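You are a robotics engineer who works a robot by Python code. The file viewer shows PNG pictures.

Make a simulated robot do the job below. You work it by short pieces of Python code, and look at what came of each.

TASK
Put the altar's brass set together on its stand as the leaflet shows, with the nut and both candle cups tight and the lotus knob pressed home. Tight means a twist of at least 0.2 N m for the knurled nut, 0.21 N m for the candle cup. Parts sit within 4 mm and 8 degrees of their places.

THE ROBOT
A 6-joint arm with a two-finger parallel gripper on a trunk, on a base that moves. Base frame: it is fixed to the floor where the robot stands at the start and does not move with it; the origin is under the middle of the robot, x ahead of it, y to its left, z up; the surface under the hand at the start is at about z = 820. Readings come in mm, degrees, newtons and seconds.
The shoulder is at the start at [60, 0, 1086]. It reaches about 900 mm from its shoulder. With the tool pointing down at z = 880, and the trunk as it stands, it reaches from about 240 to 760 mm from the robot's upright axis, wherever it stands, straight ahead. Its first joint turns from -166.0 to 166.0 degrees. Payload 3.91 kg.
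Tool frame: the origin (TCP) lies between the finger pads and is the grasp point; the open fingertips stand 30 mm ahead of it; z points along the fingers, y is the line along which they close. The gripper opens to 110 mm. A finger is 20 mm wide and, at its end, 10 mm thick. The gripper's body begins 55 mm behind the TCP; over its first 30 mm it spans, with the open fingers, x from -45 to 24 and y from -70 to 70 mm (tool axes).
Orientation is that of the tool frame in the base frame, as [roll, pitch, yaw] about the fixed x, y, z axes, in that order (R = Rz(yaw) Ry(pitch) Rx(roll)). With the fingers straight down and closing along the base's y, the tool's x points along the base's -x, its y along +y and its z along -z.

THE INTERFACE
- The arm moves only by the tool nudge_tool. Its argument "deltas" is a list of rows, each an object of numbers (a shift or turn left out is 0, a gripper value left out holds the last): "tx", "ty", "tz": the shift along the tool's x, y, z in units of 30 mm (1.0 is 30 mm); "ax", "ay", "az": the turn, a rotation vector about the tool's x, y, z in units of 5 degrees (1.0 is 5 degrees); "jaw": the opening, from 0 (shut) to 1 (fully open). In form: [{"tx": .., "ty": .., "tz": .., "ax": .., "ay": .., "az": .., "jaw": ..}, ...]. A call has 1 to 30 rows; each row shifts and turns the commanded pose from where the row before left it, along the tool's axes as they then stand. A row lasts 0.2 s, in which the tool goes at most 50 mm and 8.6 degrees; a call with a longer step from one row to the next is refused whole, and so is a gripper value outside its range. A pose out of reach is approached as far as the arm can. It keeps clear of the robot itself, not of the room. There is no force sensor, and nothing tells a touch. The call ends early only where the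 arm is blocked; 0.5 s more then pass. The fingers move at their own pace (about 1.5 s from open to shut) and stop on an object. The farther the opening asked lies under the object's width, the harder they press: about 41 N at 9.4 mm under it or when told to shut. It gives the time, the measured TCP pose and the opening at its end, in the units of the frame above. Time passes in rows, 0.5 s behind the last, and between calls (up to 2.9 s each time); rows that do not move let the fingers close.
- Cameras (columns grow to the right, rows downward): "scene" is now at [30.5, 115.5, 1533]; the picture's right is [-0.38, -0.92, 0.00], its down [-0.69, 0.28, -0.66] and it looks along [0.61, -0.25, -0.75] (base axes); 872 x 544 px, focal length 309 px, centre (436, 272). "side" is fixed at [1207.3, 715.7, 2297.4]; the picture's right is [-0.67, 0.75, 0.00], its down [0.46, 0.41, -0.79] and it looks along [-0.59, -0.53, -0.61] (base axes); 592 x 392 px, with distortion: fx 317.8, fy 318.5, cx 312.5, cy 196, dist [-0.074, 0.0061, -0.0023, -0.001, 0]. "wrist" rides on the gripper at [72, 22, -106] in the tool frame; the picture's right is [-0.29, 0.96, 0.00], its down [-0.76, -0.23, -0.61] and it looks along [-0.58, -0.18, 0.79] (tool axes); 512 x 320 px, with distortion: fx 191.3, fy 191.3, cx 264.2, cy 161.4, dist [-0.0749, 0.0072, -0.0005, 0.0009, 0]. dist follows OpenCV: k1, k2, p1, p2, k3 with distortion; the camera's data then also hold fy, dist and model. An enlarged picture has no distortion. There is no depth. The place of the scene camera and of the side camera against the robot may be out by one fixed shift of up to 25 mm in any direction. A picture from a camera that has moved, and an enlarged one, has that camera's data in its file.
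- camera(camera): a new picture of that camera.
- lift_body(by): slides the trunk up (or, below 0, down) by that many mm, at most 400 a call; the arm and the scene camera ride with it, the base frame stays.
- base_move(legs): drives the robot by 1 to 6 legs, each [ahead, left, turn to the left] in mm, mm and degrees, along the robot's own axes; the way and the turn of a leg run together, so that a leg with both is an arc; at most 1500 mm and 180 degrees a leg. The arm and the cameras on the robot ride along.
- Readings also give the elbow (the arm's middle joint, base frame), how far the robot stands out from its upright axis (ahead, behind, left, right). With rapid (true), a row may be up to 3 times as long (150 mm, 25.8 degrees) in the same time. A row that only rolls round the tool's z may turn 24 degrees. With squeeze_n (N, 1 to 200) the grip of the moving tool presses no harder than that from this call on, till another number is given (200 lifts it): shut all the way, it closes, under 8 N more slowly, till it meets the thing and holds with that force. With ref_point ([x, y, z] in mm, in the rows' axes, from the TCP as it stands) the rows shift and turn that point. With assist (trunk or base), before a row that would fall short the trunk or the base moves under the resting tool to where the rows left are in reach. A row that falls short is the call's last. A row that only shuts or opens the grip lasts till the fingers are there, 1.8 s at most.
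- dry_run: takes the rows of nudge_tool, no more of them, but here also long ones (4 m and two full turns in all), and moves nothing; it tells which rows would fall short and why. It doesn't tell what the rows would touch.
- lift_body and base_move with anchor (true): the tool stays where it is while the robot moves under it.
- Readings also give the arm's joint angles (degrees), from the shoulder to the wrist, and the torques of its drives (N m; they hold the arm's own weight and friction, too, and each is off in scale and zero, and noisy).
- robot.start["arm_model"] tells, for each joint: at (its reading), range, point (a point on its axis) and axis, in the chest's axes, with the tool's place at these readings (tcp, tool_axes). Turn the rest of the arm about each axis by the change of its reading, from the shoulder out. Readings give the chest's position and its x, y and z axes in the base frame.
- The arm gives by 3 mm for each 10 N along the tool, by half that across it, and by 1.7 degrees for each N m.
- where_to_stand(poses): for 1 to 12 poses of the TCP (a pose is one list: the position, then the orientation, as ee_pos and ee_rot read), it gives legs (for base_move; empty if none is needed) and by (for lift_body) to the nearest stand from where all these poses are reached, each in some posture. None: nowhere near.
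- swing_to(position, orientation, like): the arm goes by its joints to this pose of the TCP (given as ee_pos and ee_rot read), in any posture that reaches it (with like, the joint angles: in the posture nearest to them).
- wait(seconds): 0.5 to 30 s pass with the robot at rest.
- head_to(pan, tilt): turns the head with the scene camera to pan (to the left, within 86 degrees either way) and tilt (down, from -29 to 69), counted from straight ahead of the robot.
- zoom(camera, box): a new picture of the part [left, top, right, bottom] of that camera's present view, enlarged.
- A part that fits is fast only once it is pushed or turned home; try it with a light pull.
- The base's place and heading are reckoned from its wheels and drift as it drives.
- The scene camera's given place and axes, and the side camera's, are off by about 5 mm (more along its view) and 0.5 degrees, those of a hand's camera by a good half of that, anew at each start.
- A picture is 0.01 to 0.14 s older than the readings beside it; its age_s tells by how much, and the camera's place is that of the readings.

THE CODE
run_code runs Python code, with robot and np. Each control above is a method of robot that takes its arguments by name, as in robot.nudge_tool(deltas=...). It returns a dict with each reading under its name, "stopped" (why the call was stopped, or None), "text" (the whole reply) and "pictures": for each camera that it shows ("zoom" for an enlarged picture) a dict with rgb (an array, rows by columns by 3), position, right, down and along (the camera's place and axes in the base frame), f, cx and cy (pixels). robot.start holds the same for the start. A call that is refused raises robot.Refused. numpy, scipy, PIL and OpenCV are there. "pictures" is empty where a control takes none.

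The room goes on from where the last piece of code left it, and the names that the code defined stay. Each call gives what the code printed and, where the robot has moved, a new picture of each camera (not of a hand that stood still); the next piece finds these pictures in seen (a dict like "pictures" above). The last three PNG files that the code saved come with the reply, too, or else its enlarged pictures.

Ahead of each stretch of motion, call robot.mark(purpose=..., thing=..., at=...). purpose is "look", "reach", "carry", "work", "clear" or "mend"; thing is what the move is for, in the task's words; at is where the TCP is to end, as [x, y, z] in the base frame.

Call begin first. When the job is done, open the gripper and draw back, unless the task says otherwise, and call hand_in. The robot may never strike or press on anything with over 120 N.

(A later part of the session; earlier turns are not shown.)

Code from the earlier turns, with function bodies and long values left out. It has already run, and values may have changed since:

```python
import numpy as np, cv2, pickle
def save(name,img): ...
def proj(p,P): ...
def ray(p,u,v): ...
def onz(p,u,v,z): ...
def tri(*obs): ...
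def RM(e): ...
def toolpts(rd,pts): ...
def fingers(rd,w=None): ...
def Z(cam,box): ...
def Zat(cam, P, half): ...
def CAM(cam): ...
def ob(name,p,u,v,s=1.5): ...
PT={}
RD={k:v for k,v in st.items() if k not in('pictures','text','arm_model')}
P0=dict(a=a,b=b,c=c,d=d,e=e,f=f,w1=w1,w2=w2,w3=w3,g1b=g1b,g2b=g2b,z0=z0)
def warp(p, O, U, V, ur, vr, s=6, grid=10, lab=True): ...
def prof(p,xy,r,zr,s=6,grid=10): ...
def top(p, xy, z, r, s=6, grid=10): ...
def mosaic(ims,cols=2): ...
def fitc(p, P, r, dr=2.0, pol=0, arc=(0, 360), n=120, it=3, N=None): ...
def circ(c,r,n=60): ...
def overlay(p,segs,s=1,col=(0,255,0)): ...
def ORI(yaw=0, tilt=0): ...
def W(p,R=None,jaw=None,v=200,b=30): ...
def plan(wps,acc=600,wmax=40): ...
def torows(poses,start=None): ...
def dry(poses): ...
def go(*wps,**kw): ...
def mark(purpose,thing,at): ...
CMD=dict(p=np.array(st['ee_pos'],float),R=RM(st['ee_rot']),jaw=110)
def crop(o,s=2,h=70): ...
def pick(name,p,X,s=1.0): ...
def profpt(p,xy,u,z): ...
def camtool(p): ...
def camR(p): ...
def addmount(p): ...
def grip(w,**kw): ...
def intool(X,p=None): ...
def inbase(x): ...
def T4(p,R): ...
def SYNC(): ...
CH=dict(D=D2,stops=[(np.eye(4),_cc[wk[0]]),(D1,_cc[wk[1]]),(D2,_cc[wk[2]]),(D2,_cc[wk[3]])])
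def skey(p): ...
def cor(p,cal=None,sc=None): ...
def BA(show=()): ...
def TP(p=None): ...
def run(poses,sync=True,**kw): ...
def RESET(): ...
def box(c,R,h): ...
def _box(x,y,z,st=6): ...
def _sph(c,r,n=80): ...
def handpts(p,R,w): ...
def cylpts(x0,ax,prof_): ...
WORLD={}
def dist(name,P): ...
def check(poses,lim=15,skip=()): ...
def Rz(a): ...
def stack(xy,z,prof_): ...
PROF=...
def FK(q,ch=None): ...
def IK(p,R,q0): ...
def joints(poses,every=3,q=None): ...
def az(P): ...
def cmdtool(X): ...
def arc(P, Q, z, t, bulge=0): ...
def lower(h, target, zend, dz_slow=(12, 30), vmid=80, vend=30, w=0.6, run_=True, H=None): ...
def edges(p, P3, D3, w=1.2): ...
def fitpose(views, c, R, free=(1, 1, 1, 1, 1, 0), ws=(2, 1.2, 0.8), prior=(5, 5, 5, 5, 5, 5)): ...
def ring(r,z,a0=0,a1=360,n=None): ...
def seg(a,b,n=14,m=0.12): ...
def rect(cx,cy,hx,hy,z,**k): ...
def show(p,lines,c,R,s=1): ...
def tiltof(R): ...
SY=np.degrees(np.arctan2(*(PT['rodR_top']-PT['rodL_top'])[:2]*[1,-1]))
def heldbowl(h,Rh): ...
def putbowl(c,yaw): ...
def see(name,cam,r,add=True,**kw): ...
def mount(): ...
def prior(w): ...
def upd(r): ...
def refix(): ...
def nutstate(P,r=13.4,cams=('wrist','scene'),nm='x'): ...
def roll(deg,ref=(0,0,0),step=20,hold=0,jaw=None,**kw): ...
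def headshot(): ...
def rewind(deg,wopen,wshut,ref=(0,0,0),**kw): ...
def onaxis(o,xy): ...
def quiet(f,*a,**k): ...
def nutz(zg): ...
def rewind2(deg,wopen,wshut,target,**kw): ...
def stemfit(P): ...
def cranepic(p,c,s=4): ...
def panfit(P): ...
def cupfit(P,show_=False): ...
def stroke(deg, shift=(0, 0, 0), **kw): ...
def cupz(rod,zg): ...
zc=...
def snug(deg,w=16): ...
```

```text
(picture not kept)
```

```python
PROF['cup']=[(10,0,14),(14,14,34)]
HELD=None; PT['cupL']=np.array([*PT['rodL_top'][:2],1017.8]); WORLD['cupL']=stack(PT['cupL'],1017.8-34,PROF['cup'])
p0=CMD['p'].copy(); pb=p0+[0,0,36]
mark('clear','candle cup',pb); grip(44); go(W(pb,v=120))
o=see('cupL','wrist',9.35,search=2.5); o=see('cupL','scene',9.35,search=2.5); o=see('cupL','side',9.35,search=2.5)
C2=PT['cup2']; Rg=ORI(55,0); pg=C2+[0,0,11.5]
ps=plan([W(pb+[-50,70,5],ORI(12,0),b=35),W(pg+[10,-12,95],Rg,b=35),W(pg+[0,0,35],None,44,v=150,b=15),W(pg,v=60)])
check(ps,20); mark('reach','candle cup',pg); run(ps)
o=see('cup2','wrist',9.35,search=3); print(intool(o['near'])); assert np.linalg.norm(intool(o['near'])[:2])<2.5
P0['tu1_w2']=Zat('wrist',PT['tu1']-[0,0,15],55); P0['tu2_w2']=Zat('wrist',PT['tu2']-[0,0,15],55)
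grip(17)
c_,R_,im0=cupfit(PT['cup2']); h=intool(c_); up=TP()[1].T@[0,0,1]; h[1]=0; h[2]+=0.4
HELD=cylpts(h,-up,[(14,0),(14,20),(10,34)]); del WORLD['cup2']
RR=PT['rodR_top']; R1=ORI(az(RR)+164,0); tgt=RR+[0,0,34+12]-R1@h; p0=CMD['p'].copy()
ps=plan([W(p0+[0,0,60],v=150,b=25),W([395,110,1040],ORI(85,0),b=60),W(tgt+[-50,70,25],ORI(130,0),b=45),W(tgt+[0,0,16],R1,b=12),W(tgt,v=60)])
check(ps,25); joints(ps,0); mark('carry','candle cup',tgt-[0,0,20]); run(ps)
c_,R_,im1=cupfit(inbase(h))
ims=[im1]; pz=Zat('wrist',c_,42); ob('held6',pz,*proj(cor(pz),c_),0.7)
for cam in ('side','scene'):
    o2=see('held6',cam,9.35,P=c_,search=3,mingood=0.7); ims.append(crop(o2,1,100))
o=see('panR38','wrist',38,P=PT['panR']-[0,0,13],half=65,search=3,add=False,mingood=0.3); ims.append(overlay(o['p'],[circ(o['c'],o['r'])]))
if o['good']>0.4: ob('panR',o['p'],*proj(cor(o['p']),o['c']+[0,0,13]),1.0)
for n,r in (('bowl_p',40),('lid',5.4)):
    o=see(n,'wrist',r,search=2.5,mingood=0.7,rtol=0.2,half=70 if r>20 else None)
BA(['held6','rodR_top','panR']); SYNC(); save('m1.png',mosaic(ims,4)); print(inbase(h),PT['rodR_top'])
```

```text
t 224.7 pos [ 497.35   94.98 1028.12] err [ 0.05  0.78 -0.5 ] [0.01 0.1  0.09] w 43.7 q [-12.1, 31.0, 0.0, 86.1, 0.1, 63.0, 18.7] tq [-0.35, -15.08, -0.28, -6.42, -0.09, 0.24, 0.11] 
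t 225.7 pos [ 496.89   93.77 1064.9 ] err [-0.41 -0.43  0.28] [0.02 0.17 0.13] w 43.7 q [-12.0, 28.1, 0.0, 83.4, 0.1, 68.5, 18.7] tq [-0.16, -14.17, -0.37, -7.12, -0.07, 0.24, 0.11] 
cupL wrist [ 497.36   93.73 1017.81] off [-0.12 -0.32  0.01] r 9.29 good 0.82 
cupL scene [ 497.49   94.2  1017.8 ] off [0.01 0.15 0.  ] r 9.34 good 1.0 
cupL side [ 497.59   94.24 1017.65] off [ 0.11  0.19 -0.15] r 9.13 good 0.62 
clearance (of 14 rows): {('finger', 'cupL'): (17.6, 0), ('finger', 'cup2'): (7.2, 13), ('finger', 'tray'): (16.1, 13)}
t 229.0 pos [356.25 280.53 872.09] err [-0.61  0.43 -0.78] [-0.14 -0.06 -0.19] w 43.7 q [-43.4, 44.3, 0.0, 99.7, -0.1, 36.0, -11.3] tq [0.31, -16.59, -0.3, -4.13, -0.03, 0.29, 0.01] 
cup2 wrist [357.02 280.59 861.65] off [0.17 0.48 0.28] r 9.31 good 0.93 
[-0.51 -0.58 10.45]
t 229.7 pos [356.71 279.82 872.67] err [-0.12 -0.29 -0.06] [-0.21 -0.01  0.37] w 27.1 q [-43.4, 44.3, 0.0, 99.6, -0.2, 36.2, -11.8] tq [-0.01, -15.8, -0.19, -3.95, -0.07, 0.17, 0.06] 
cup [357.14 280.03 861.55] [0.46 0.33] 0.96 in tool [-0.45 -0.2  11.12]
clearance (of 18 rows): {('held', 'tray'): (12.1, 0), ('held', 'rodR'): (13.8, 17), ('held', 'panR'): (23.4, 17)}
min [ -43.   17.   71.    0.   38. -164.] max [ 23.  43. 104.   0.  73. -12.] step [ 6.  5.  7.  0.  4. 13.]
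t 234.4 pos [ 523.74 -195.71 1051.08] err [-0.25  1.34 -2.34] [ 0.07 -0.27 -0.01] w 27.0 q [23.0, 36.9, 0.0, 72.2, 0.2, 70.7, -164.1] tq [0.18, -17.63, -0.42, -7.64, -0.19, 0.09, 0.14] 
cup [ 523.59 -195.3  1040.05] [-0.39  0.32] 0.94 in tool [-0.39 -0.18 11.03]
held6 side [ 520.02 -193.45 1040.69] off [-3.58  1.85  0.64] r 9.31 good 0.53 BAD
   not used
held6 scene [ 523.97 -195.71 1040.71] off [ 0.38 -0.41  0.66] r 9.34 good 1.0 
panR38 wrist [ 523.23 -195.97  971.77] off [-0.38  0.75  0.35] r 37.56 good 0.75 
bowl_p wrist [509.77 -51.84 962.02] off [-0.5  -0.    0.14] r 40.02 good 0.68 BAD
   not used
lid wrist [ 512.81 -447.44  874.91] off [ 0.52 -1.34  0.76] r 5.34 good 0.38 BAD
   not used
rodR_top [ 523.62 -196.73  995.9 ] sd [0.21 0.25 0.38] 
panR [ 523.08 -195.98  984.5 ] sd [0.35 0.28 0.9 ] 
held6 [ 523.78 -195.78 1040.73] sd [0.46 0.51 0.86] 
stop [-0.3  -0.25  0.53  0.01  0.07  0.01]
[ 523.39 -195.45 1039.55] [ 523.62 -196.73  995.9 ]
at 234 s; pictures: scene, wrist, side, m1.png
```

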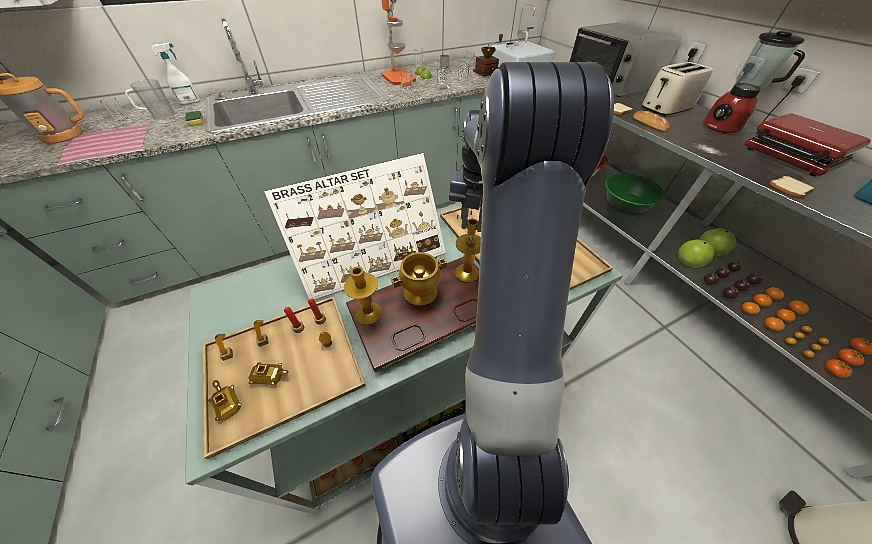

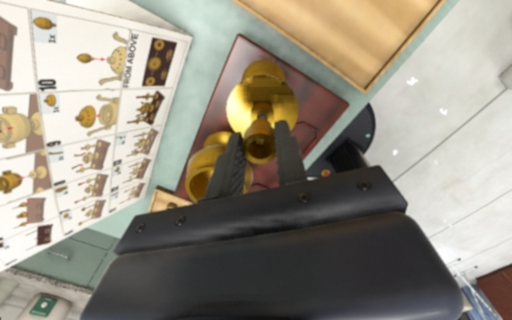

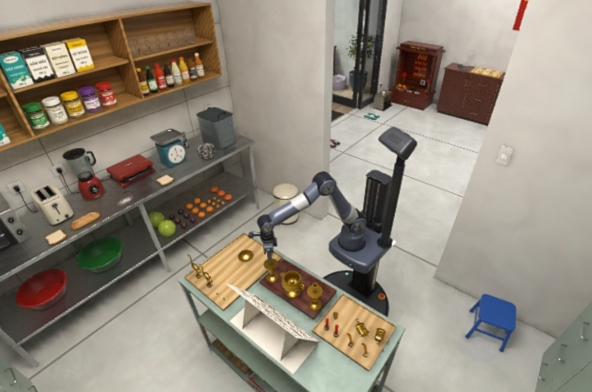

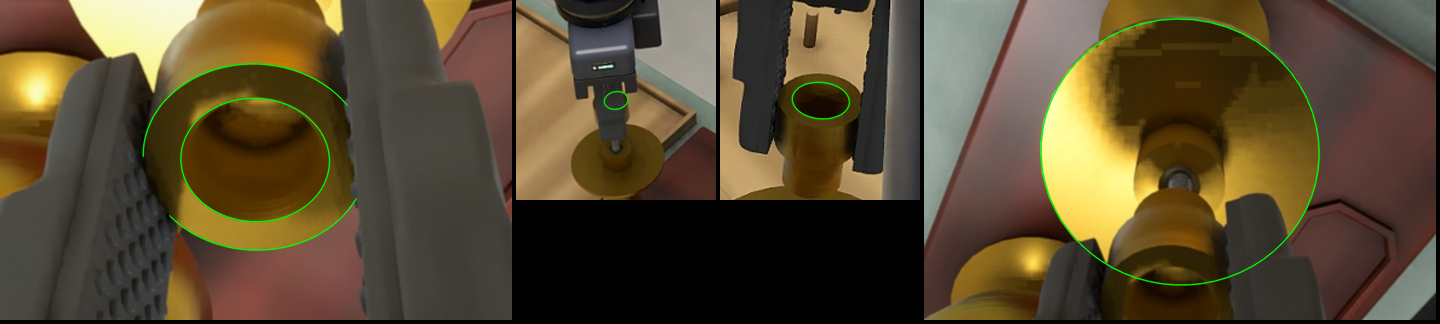

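```python
h=np.array([-0.4,0,11.2])
ps=lower(h,PT['rodR_top'],1019.2,dz_slow=(9,24),w=0.6,H=PT['held6'],vend=15)
z0=cupz('rodR_top',1021.7)
assert z0 is None or z0<1022.8
mark('work','candle cup',CMD['p'])
sh=np.array([*(PT['rodR_top']-CMD['p'])[:2],0.0]); print(sh)
stroke(330,shift=sh*0.7,squeeze_n=24); zc=cupz('rodR_top',1020.8); save('m1.png',Zat('scene',[*PT['rodR_top'][:2],1000],30)['rgb'][100:450,250:620])
```

```text
shift [-0.12 -0.59  0.  ] down 22.91643853040887
clearance (of 6 rows): {('held', 'rodR'): (6.3, 1), ('held', 'panR'): (0.4, 5)}
t 235.9 pos [ 523.53 -196.66 1033.16] err [-0.33  0.87  2.76] [ 0.15 -0.12  0.02] w 27.0 q [23.2, 38.3, 0.0, 73.4, 0.3, 68.2, -164.3] tq [0.97, -14.7, -0.21, -5.96, -0.47, -0.59, 0.07] 
cup top: scene [ 523.53 -196.87 1021.61] 1.0 9.32 wrist [ 523.3  -196.15 1022.02] in tool [-0.5  -0.21 11.14]
[-0.24  0.8   0.  ]
t 240.1 pos [ 523.83 -196.37 1032.09] err [0.13 0.6  1.69] [ 0.06 -0.03  0.3 ] w 27.1 q [23.1, 38.4, 0.0, 73.4, 0.1, 68.2, 165.6] tq [-0.03, -15.55, -0.32, -7.01, 0.01, -0.43, 0.06] 
cup top: scene [ 523.5  -196.93 1020.64] 0.81 9.34 wrist [ 523.47 -196.15 1021.2 ] in tool [-0.4  -0.16 10.89]
at 240 s; pictures: scene, wrist, side, m1.png
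```

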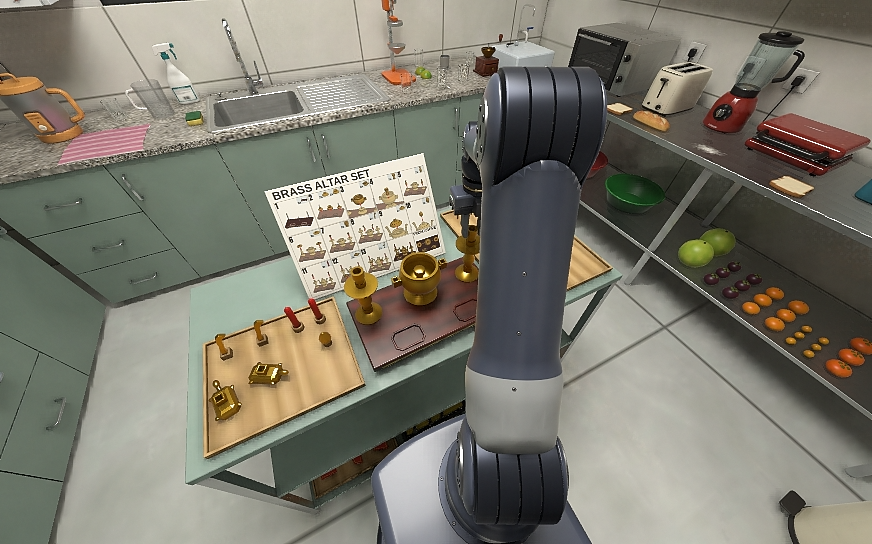

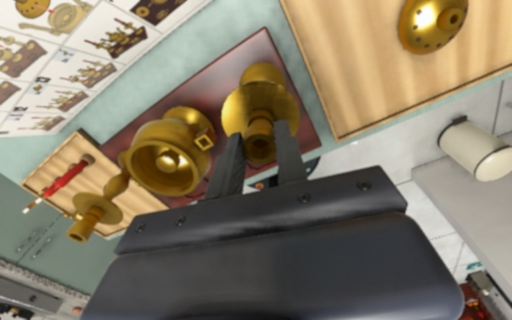

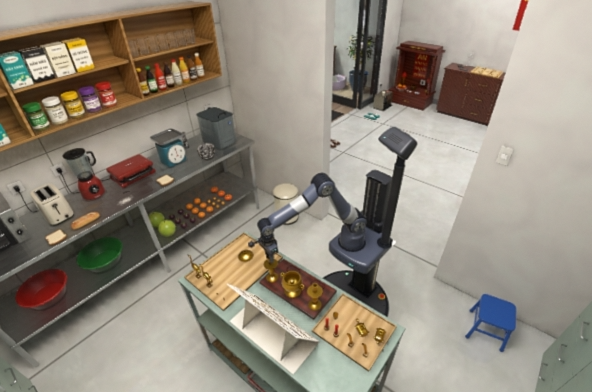

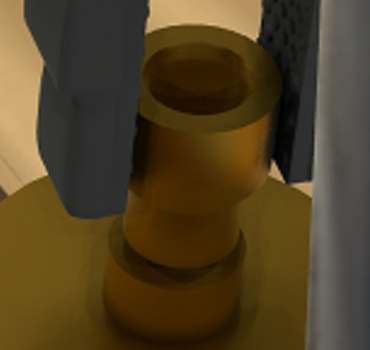

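```python
for k in range(3):
    rewind2(330,38,17,[523.6,-196.7,zc+9.8]); stroke(330); z=cupz('rodR_top',zc-0.9)
    dz=None if z is None else zc-z; zc=zc-0.9 if z is None else z
    if RD['joint torques'][6]>0.18 or (dz is not None and dz<0.55): break
else:
    rewind2(330,38,17,[523.6,-196.7,zc+10.3]); stroke(150); z=cupz('rodR_top',zc-0.3)
print(zc); save('m1.png',Zat('scene',[*PT['rodR_top'][:2],1000],30)['rgb'][100:450,250:620])
```

```text
t 245.1 pos [ 524.54 -196.69 1030.13] err [ 0.94  0.01 -0.32] [0.06 0.19 0.13] w 27.1 q [23.1, 38.5, 0.0, 73.5, 0.1, 68.1, -164.2] tq [-0.35, -17.78, -0.34, -7.12, 0.21, 0.33, -0.02] 
t 249.2 pos [ 523.86 -196.29 1029.1 ] err [ 0.26  0.41 -1.34] [ 0.16  0.23 -0.2 ] w 27.1 q [23.1, 38.7, 0.0, 73.4, 0.1, 68.2, 166.1] tq [-0.74, -19.24, -0.58, -9.51, 0.1, -0.31, 0.06] 
cup top: scene [ 523.48 -196.97 1019.83] 0.81 9.37 wrist [ 523.26 -195.99 1020.09] in tool [-0.6  -0.18  9.02]
t 254.0 pos [ 524.3  -196.25 1028.47] err [ 0.7   0.45 -1.15] [-0.15  0.18  0.39] w 27.5 q [23.0, 38.7, 0.0, 73.5, -0.2, 67.8, -164.2] tq [-1.71, -16.6, -0.26, -6.38, 0.45, 0.24, 0.09] 
t 258.0 pos [ 524.4  -196.13 1028.23] err [ 0.8   0.57 -1.4 ] [0.13 0.1  0.07] w 27.2 q [23.1, 38.8, 0.0, 73.5, 0.2, 67.8, 165.7] tq [0.46, -19.3, -0.27, -9.35, -0.36, -0.37, 0.03] 
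cup top: scene [ 523.52 -196.9  1018.85] 0.88 9.37 wrist [ 523.4  -195.75 1019.46] in tool [-1.03 -0.2   8.77]
t 263.0 pos [ 523.66 -196.74 1028.96] err [ 0.06 -0.04  0.31] [-0.01  0.25  0.26] w 27.1 q [23.0, 38.7, 0.0, 73.5, 0.0, 68.0, -164.3] tq [-0.3, -16.13, -0.44, -7.69, 0.08, -0.29, 0.03] 
t 267.0 pos [ 524.25 -196.45 1028.55] err [ 0.65  0.25 -0.1 ] [0.16 0.11 0.09] w 27.2 q [23.1, 38.7, 0.0, 73.6, 0.2, 67.8, 165.7] tq [-0.49, -17.86, -0.18, -8.42, 0.16, -0.25, 0.07] 
cup top: scene [ 523.52 -196.9  1017.95] 0.8 9.36 wrist [ 523.72 -196.09 1018.94] in tool [-0.55 -0.25  9.61]
t 271.7 pos [ 524.58 -197.42 1027.57] err [ 0.98 -0.72 -0.68] [-0.3  -0.14  0.18] w 27.1 q [23.0, 38.6, 0.0, 73.8, -0.3, 67.3, -164.1] tq [-0.68, -18.15, -0.29, -7.11, 0.23, 0.26, 0.0] 
t 273.9 pos [ 522.92 -196.56 1027.31] err [-0.68  0.14 -0.94] [0.04 0.62 0.37] w 27.2 q [23.0, 38.9, 0.0, 73.5, -0.2, 68.1, -14.3] tq [-1.79, -18.44, -0.23, -9.73, 0.5, -0.89, 0.16] 
cup top: scene [ 523.47 -196.98 1017.63] 0.86 9.36 wrist [ 523.41 -197.06 1017.65] in tool [-0.67 -0.41  9.65]
1017.9450972275581
at 274 s; pictures: scene, wrist, side, m1.png
```

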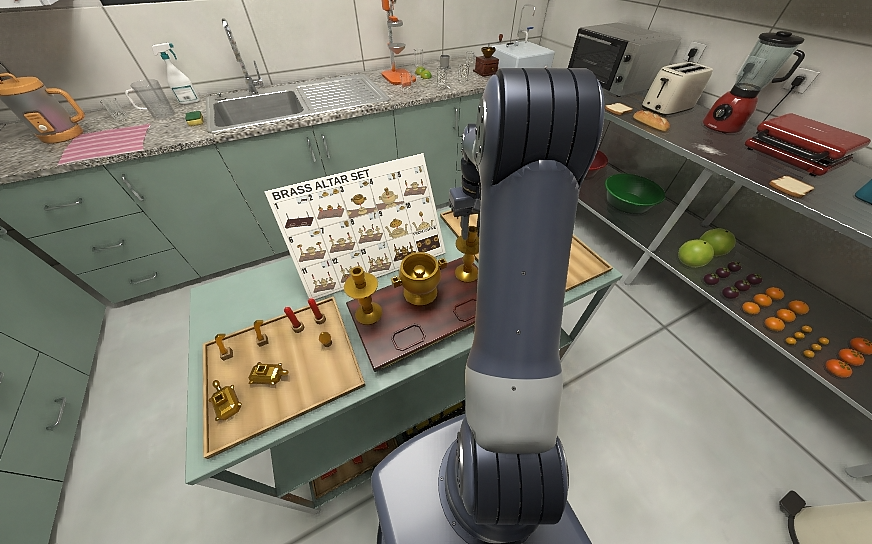

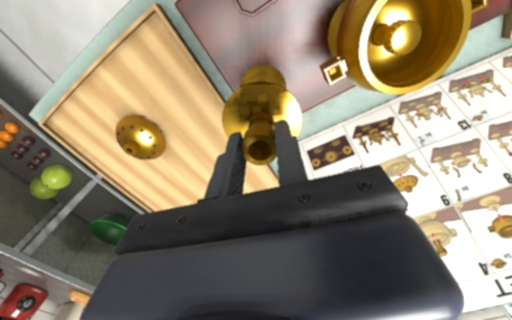

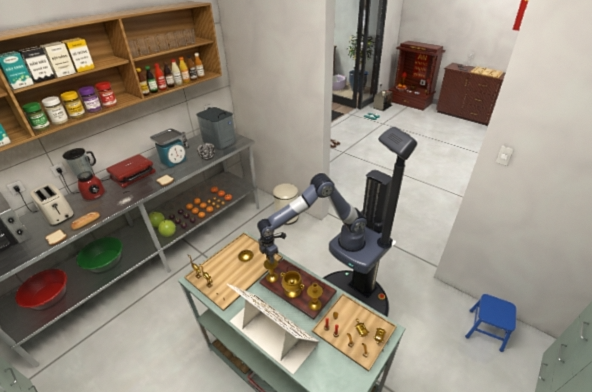

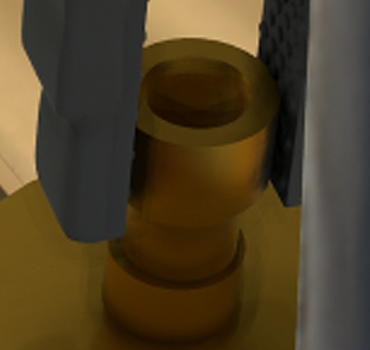

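```python
snug(25); z=cupz('rodR_top',1017.6); save('m1.png',np.zeros((8,8,3),np.uint8))
```

```text
t 275.5 pos [ 523.82 -196.53 1027.21] err [ 0.22  0.17 -1.03] [0.01 0.2  0.3 ] w 26.7 q [23.0, 38.7, 0.0, 73.7, 0.0, 67.6, 10.7] tq [-0.44, -17.8, -0.47, -8.08, 0.3, -0.14, 0.26] 
cup top: scene [ 523.56 -196.83 1017.63] 0.97 9.33 wrist [ 529.2  -198.03 1015.79] in tool [-5.34  1.76 11.4 ]
at 276 s; pictures: scene, wrist, side, m1.png
```

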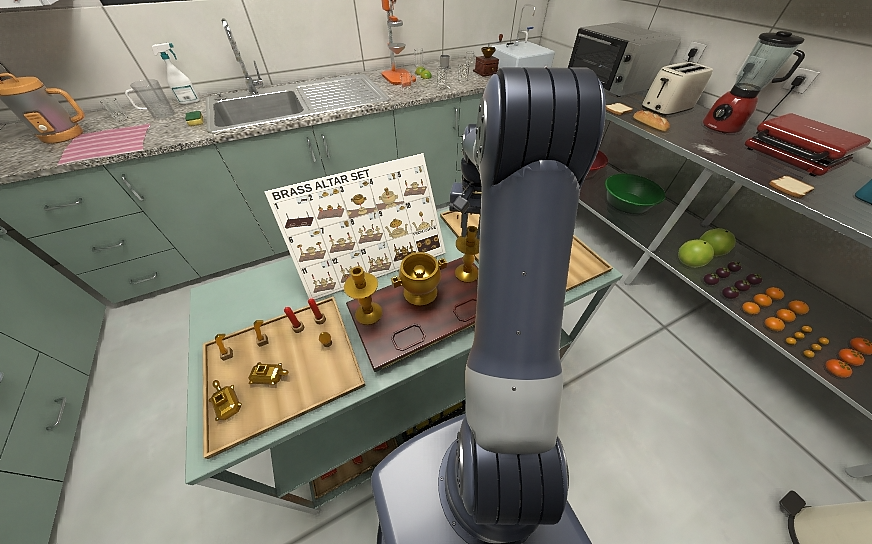

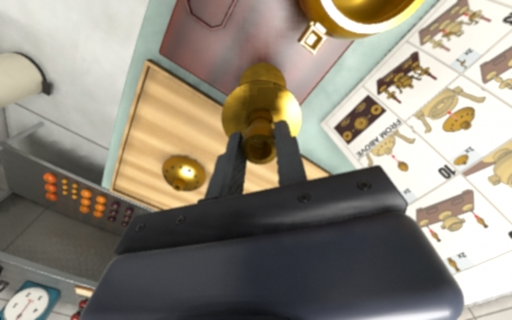

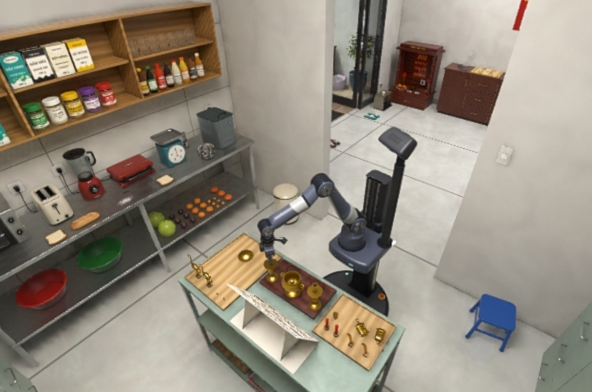

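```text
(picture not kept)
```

```python
snug(30); z=cupz('rodR_top',1017.6); save('m1.png',np.zeros((8,8,3),np.uint8))
```

```text
t 276.7 pos [ 523.72 -196.6  1027.24] err [ 0.12  0.1  -1.  ] [-0.13  0.22  0.79] w 26.9 q [22.9, 38.7, 0.0, 73.8, -0.2, 67.7, 40.3] tq [-1.72, -19.2, -0.26, -8.62, 0.73, 0.04, 0.42] 
cup top: scene [ 523.58 -196.8  1021.14] 0.51 9.94 wrist [ 527.8  -199.73 1016.35] in tool [-4.63  2.27 10.89]
at 277 s; pictures: scene, wrist, side, m1.png
```

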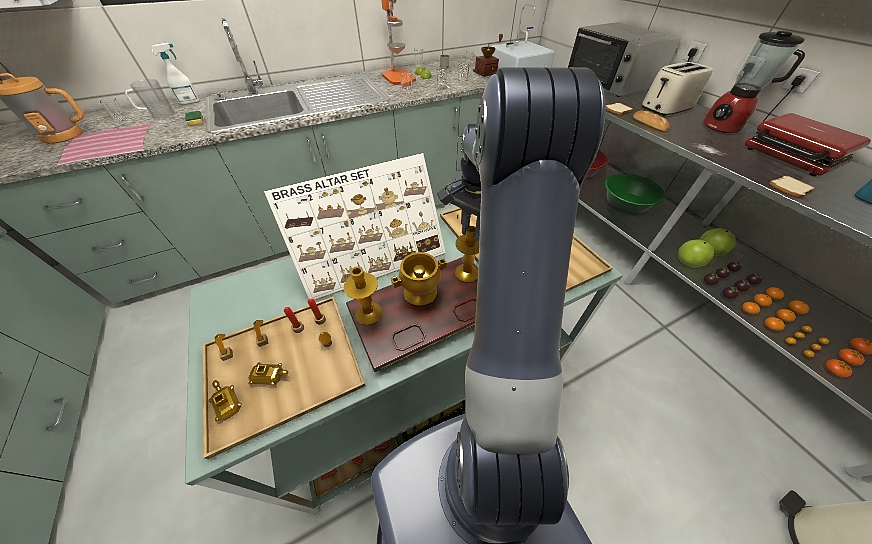

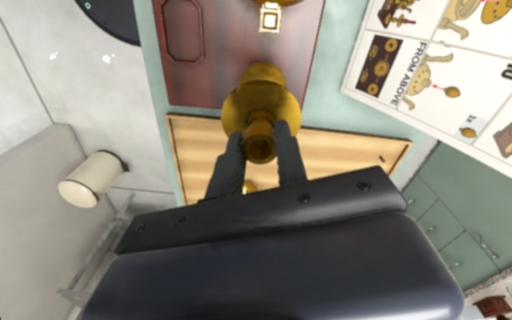

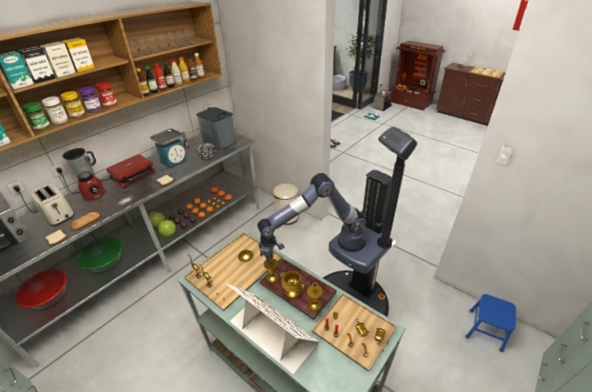

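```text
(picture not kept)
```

```python
HELD=None; PT['cupR']=np.array([*PT['rodR_top'][:2],1017.7]); WORLD['cupR']=stack(PT['cupR'],1017.7-34,PROF['cup'])
p0=CMD['p'].copy(); pb=p0+[0,0,36]
mark('clear','candle cup',pb); grip(44); go(W(pb,v=120))
o=see('cupR','wrist',9.35,search=2.5); o=see('cupR','scene',9.35,search=2.5); o=see('cupR','side',9.35,search=2.5)
BA(['cupR','cupL']); SYNC()
P0['hs2']=Zat('scene',[535,385,868],42)
cr=Rz(SY); ex,ey=cr[:,0],cr[:,1]
def hplane(p,c,s=7): return warp(p,[c[0],c[1],0],-ey,[0,0,1],(-15,40),(822,912),s,5)
hc=np.array([533.5,352,0])
save('m1.png',mosaic([top(P0['left_w2'],[535,392],844,55,7,5),top(P0['hs2'],[535,392],844,55,7,5),hplane(P0['h1_w'],hc),hplane(P0['hs2'],hc),hplane(P0['left_w2'],hc)],2+1))
```

```text
t 277.2 pos [ 524.88 -195.59 1028.72] err [1.28 1.11 0.47] [0.28 0.03 0.19] w 44.2 q [23.1, 38.7, 0.0, 73.4, 0.3, 68.0, 40.5] tq [-0.32, -17.78, -0.49, -6.89, -0.03, 0.1, 0.09] 
t 278.2 pos [ 524.78 -196.76 1062.9 ] err [ 1.18 -0.06 -1.34] [0.28 0.04 0.26] w 44.2 q [23.1, 36.5, 0.0, 70.6, 0.3, 73.1, 40.5] tq [-0.31, -16.75, -0.39, -7.49, -0.04, 0.23, 0.08] 
cupR wrist [ 523.38 -196.45 1017.55] off [-0.24  0.28 -0.15] r 9.22 good 0.76 
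cupR scene [ 523.52 -196.8  1017.64] off [-0.1  -0.07 -0.06] r 9.35 good 1.0 
cupR side [ 520.06 -196.47 1019.46] off [-3.56  0.26  1.76] r 9.84 good 0.47 BAD
   not used
cupL [ 497.5    94.03 1017.54] sd [0.4  0.39 0.73] 
cupR [ 523.37 -196.48 1017.72] sd [0.59 0.81 1.38] 
stop [ 0.13 -0.01 -0.68 -0.07 -0.03 -0.07]
at 278 s; pictures: scene, wrist, side, m1.png
```

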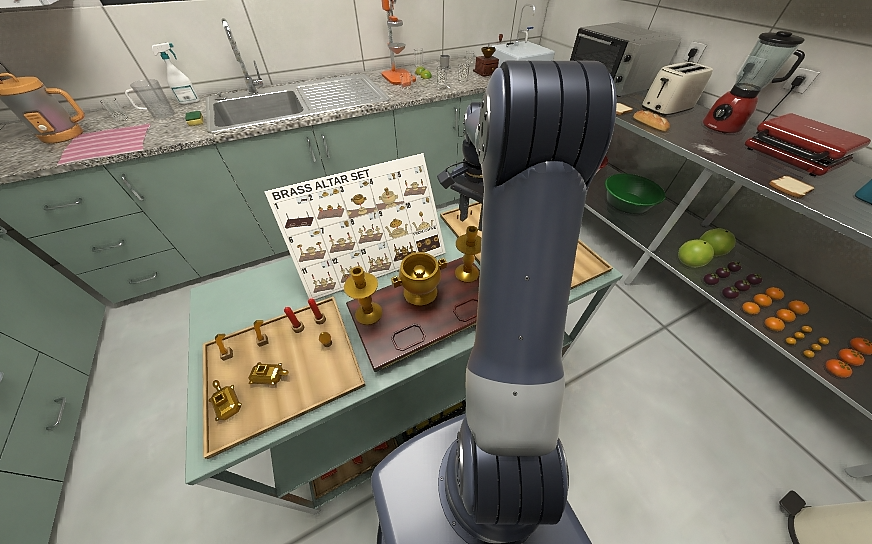

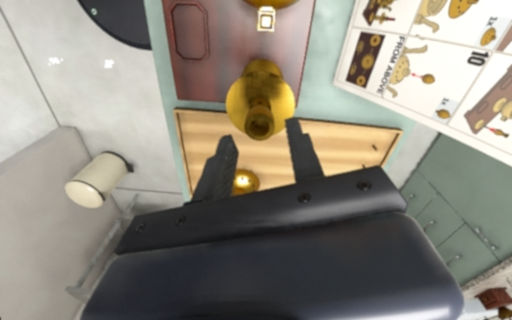

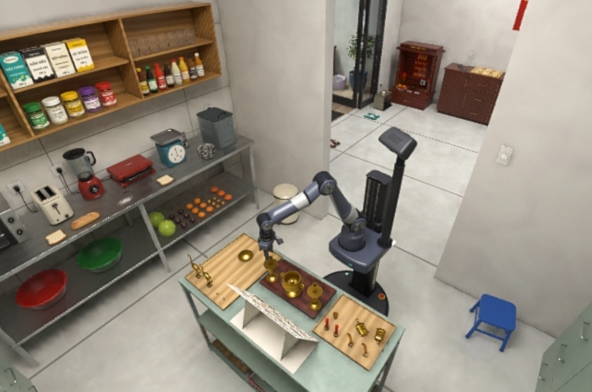

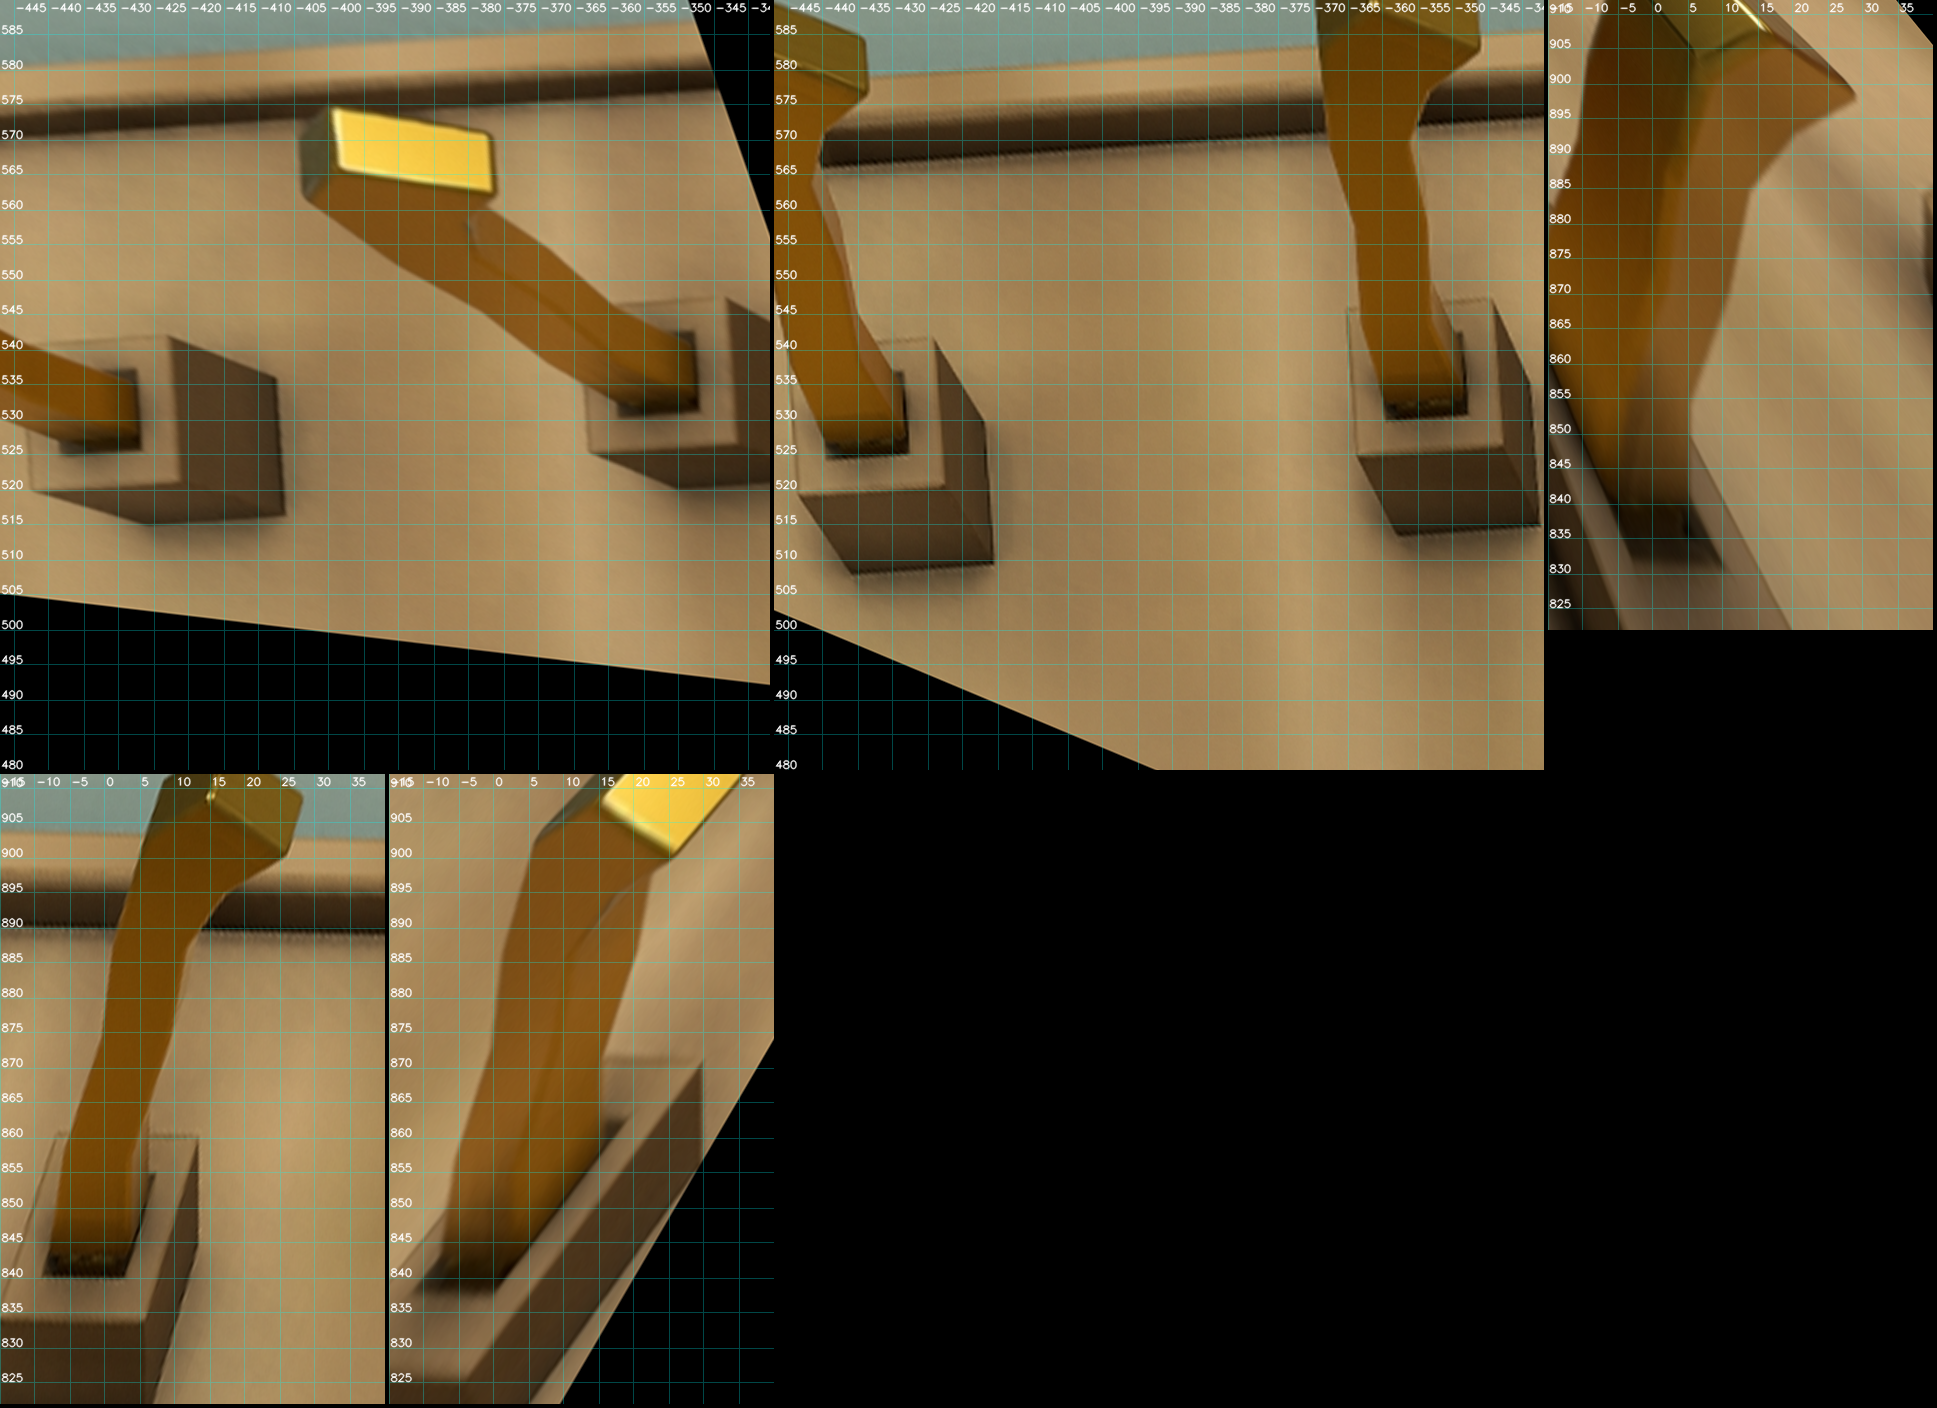

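```python
TY=4.0; ct=Rz(TY)
PT['hh1']=np.array([536.3,354.1,843.5]); PT['hh2']=np.array([530.8,433.8,843.5])
for k in '12':
    c=PT['hh'+k]; bx=lambda u,z,h_:('b',np.array([c[0],c[1],0])-ct[:,1]*u+[0,0,z],ct,np.array(h_,float))
    WORLD['h'+k]=[bx(0,836,[11,11,8]),bx(5,865,[4.5,10,22]),bx(15,897,[4.5,13,11])]
Rg=ORI(TY-90,0); pg=PT['hh1']-ct[:,1]*8; pg[2]=898
ps=plan([W(pb+[-20,30,22],b=25),W([490,60,1095],ORI(-75,0),b=60),W(pg+[-8,-40,130],Rg,28,b=45),W(pg+[0,0,50],v=150,b=15),W(pg,v=70)])
check(ps,22); joints(ps,0); mark('reach','handle',pg); run(ps)
pw=Zat('wrist',PT['hh1']+[0,-3,10],48)
L=rect(0,0,10.5,10.5,0)[1:4]
c_,R_,g=fitpose([(pw,L)],PT['hh1'],ct,free=(1,1,0,0,0,1)); print(c_,tiltof(R_),g,intool(c_))
save('m1.png',mosaic([show(pw,L,c_,R_,2)]))
```

```text
clearance (of 21 rows): {('finger', 'h1'): (9.5, 20), ('finger', 'tu1'): (19.3, 20)}
min [-36.  24.  56.   0.  62.  42.] max [ 22.  62.  84.   0.  73. 122.] step [5. 4. 5. 0. 2. 7.]
t 283.5 pos [536.67 346.23 898.48] err [-0.19  0.11  0.48] [-0.04 -0.1   0.33] w 28.6 q [-36.0, 61.1, 0.0, 56.8, 0.0, 62.1, 121.6] tq [-0.01, -22.28, -0.14, -6.28, -0.04, 0.1, 0.0] 
[536.49 352.77 843.5 ] (array([0., 0.]), np.float64(3.5847568295336645)) 0.74 [ 6.58  0.23 54.97]
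at 284 s; pictures: scene, wrist, side, m1.png
```

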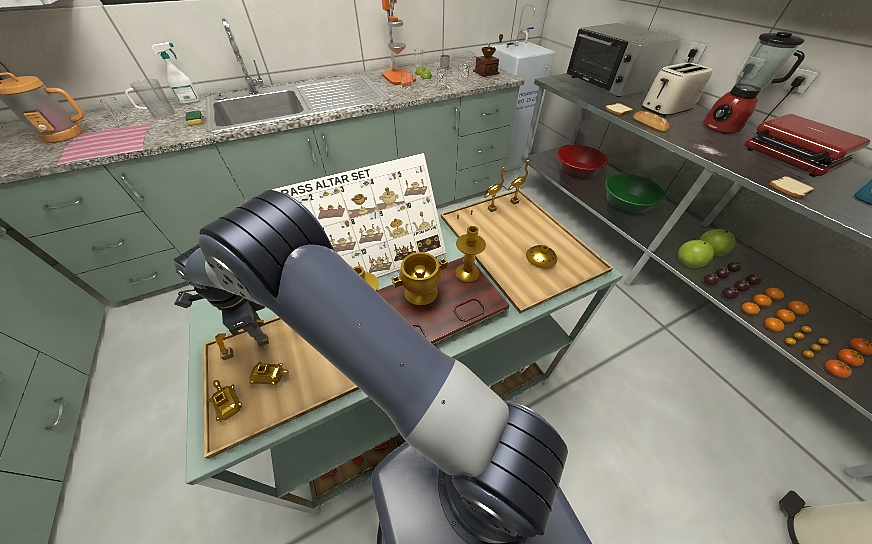

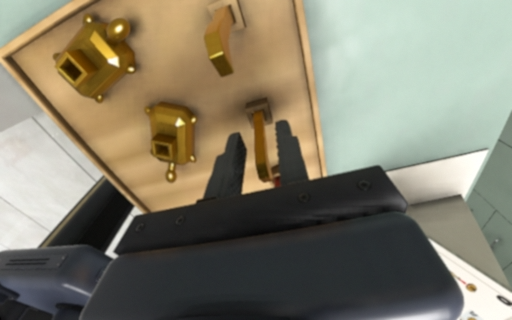

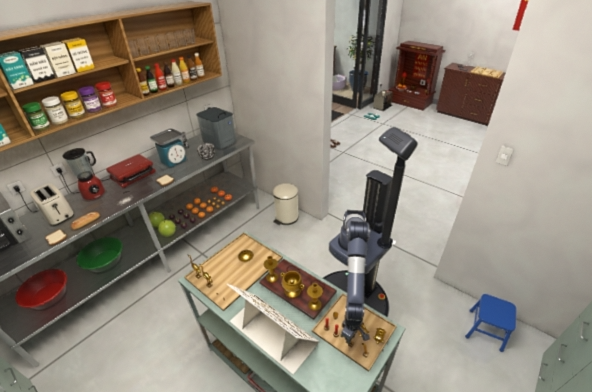

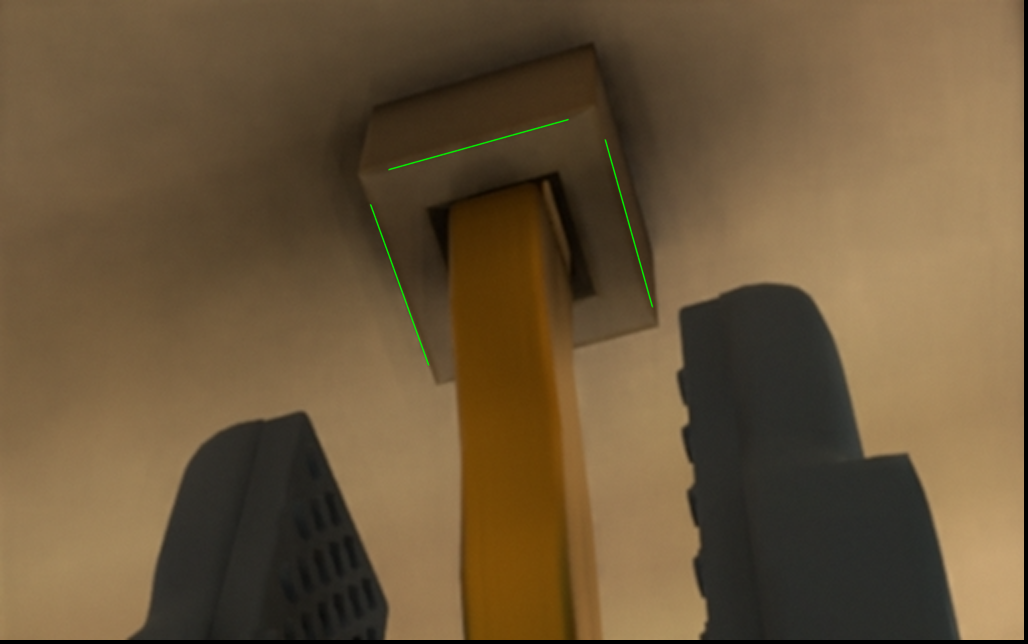

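```python
P0['tu1_top']=Zat('wrist',PT['tu1']-[0,10,10],55); P0['tu2_top']=Zat('wrist',PT['tu2']+[10,0,-10],65); P0['h2_top']=Zat('wrist',PT['hh2']+[0,-8,30],55)
grip(0)
hb=intool(PT['hh1']-[0,0,15.3]); hb[1]=0; print(hb)
HELD=np.vstack([hb+_box((-5,5),(-5,5),(-16,0),4),hb+_box((-15,5),(-4,4),(-60,-16),4),hb+_box((-29,-5),(-4,4),(-80,-60),4)]); del WORLD['h1']
putbowl(PT['bowl_p'],5.25); BY=5.25
PT['sockR']=PT['bowl_p']+Rz(BY)@[0,-65,-16]; PT['sockL']=PT['bowl_p']+Rz(BY)@[0,65,-16]; print(PT['sockR'],PT['sockL'])
R1=ORI(BY-90,0); tgt=PT['sockR']+[0,0,12]-R1@hb; p0=CMD['p'].copy()
ps=plan([W(p0+[0,0,45],v=70,b=15),W([490,270,1040],b=50),W([440,110,1075],R1,b=50),W(tgt+[-8,25,55],b=30),W(tgt+[0,0,20],b=12),W(tgt,v=60)])
check(ps,22); joints(ps,0); mark('carry','handle',tgt-[0,0,28]); run(ps)
pw=Zat('wrist',inbase(hb)-[0,0,5],42); psc=Zat('scene',inbase(hb)+[0,0,20],45); psd=Zat('side',inbase(hb)+[0,0,20],30)
tp,tR=TP(); segs=[tp+(hb+l)@tR.T for l in rect(0,0,5,5,0,m=0)+rect(0,0,5,5,-15,m=0)]+[PT['sockR']+l@Rz(BY).T for l in rect(0,0,8.5,8.5,0,m=0)]
save('m1.png',mosaic([cv2.resize(pw['rgb'],None,fx=1.7,fy=1.7),psc['rgb'],overlay(pw,segs,2)[:,:870],overlay(psd,segs,1)],2))
```

```text
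t 284.3 pos [536.74 346.6  898.5 ] err [0.01 0.43 0.4 ] [-0.07 -0.11  0.3 ] w 8.0 q [-36.0, 61.1, 0.0, 56.7, -0.1, 62.1, 121.7] tq [-0.16, -22.53, -0.53, -5.68, 0.0, 0.26, 0.07] 
[ 7.59  0.   70.29]
[ 516.23 -116.54  945.88] [504.33  12.91 945.88]
clearance (of 20 rows): {('held', 'tray'): (11.0, 0), ('held', 'bowl'): (12.0, 19)}
min [-36.  21.  56.   0.  63.  70.] max [ 15.  61.  92.   0.  71. 122.] step [6. 6. 5. 0. 3. 6.]
t 288.9 pos [ 517.34 -124.79 1027.83] err [ 0.42 -0.68 -0.34] [-0.14 -0.02  0.18] w 8.0 q [15.3, 34.5, 0.0, 80.5, -0.1, 64.9, 69.4] tq [0.09, -16.87, -0.27, -7.34, -0.09, 0.25, 0.05]
at 289 s; pictures: scene, wrist, side, m1.png
```

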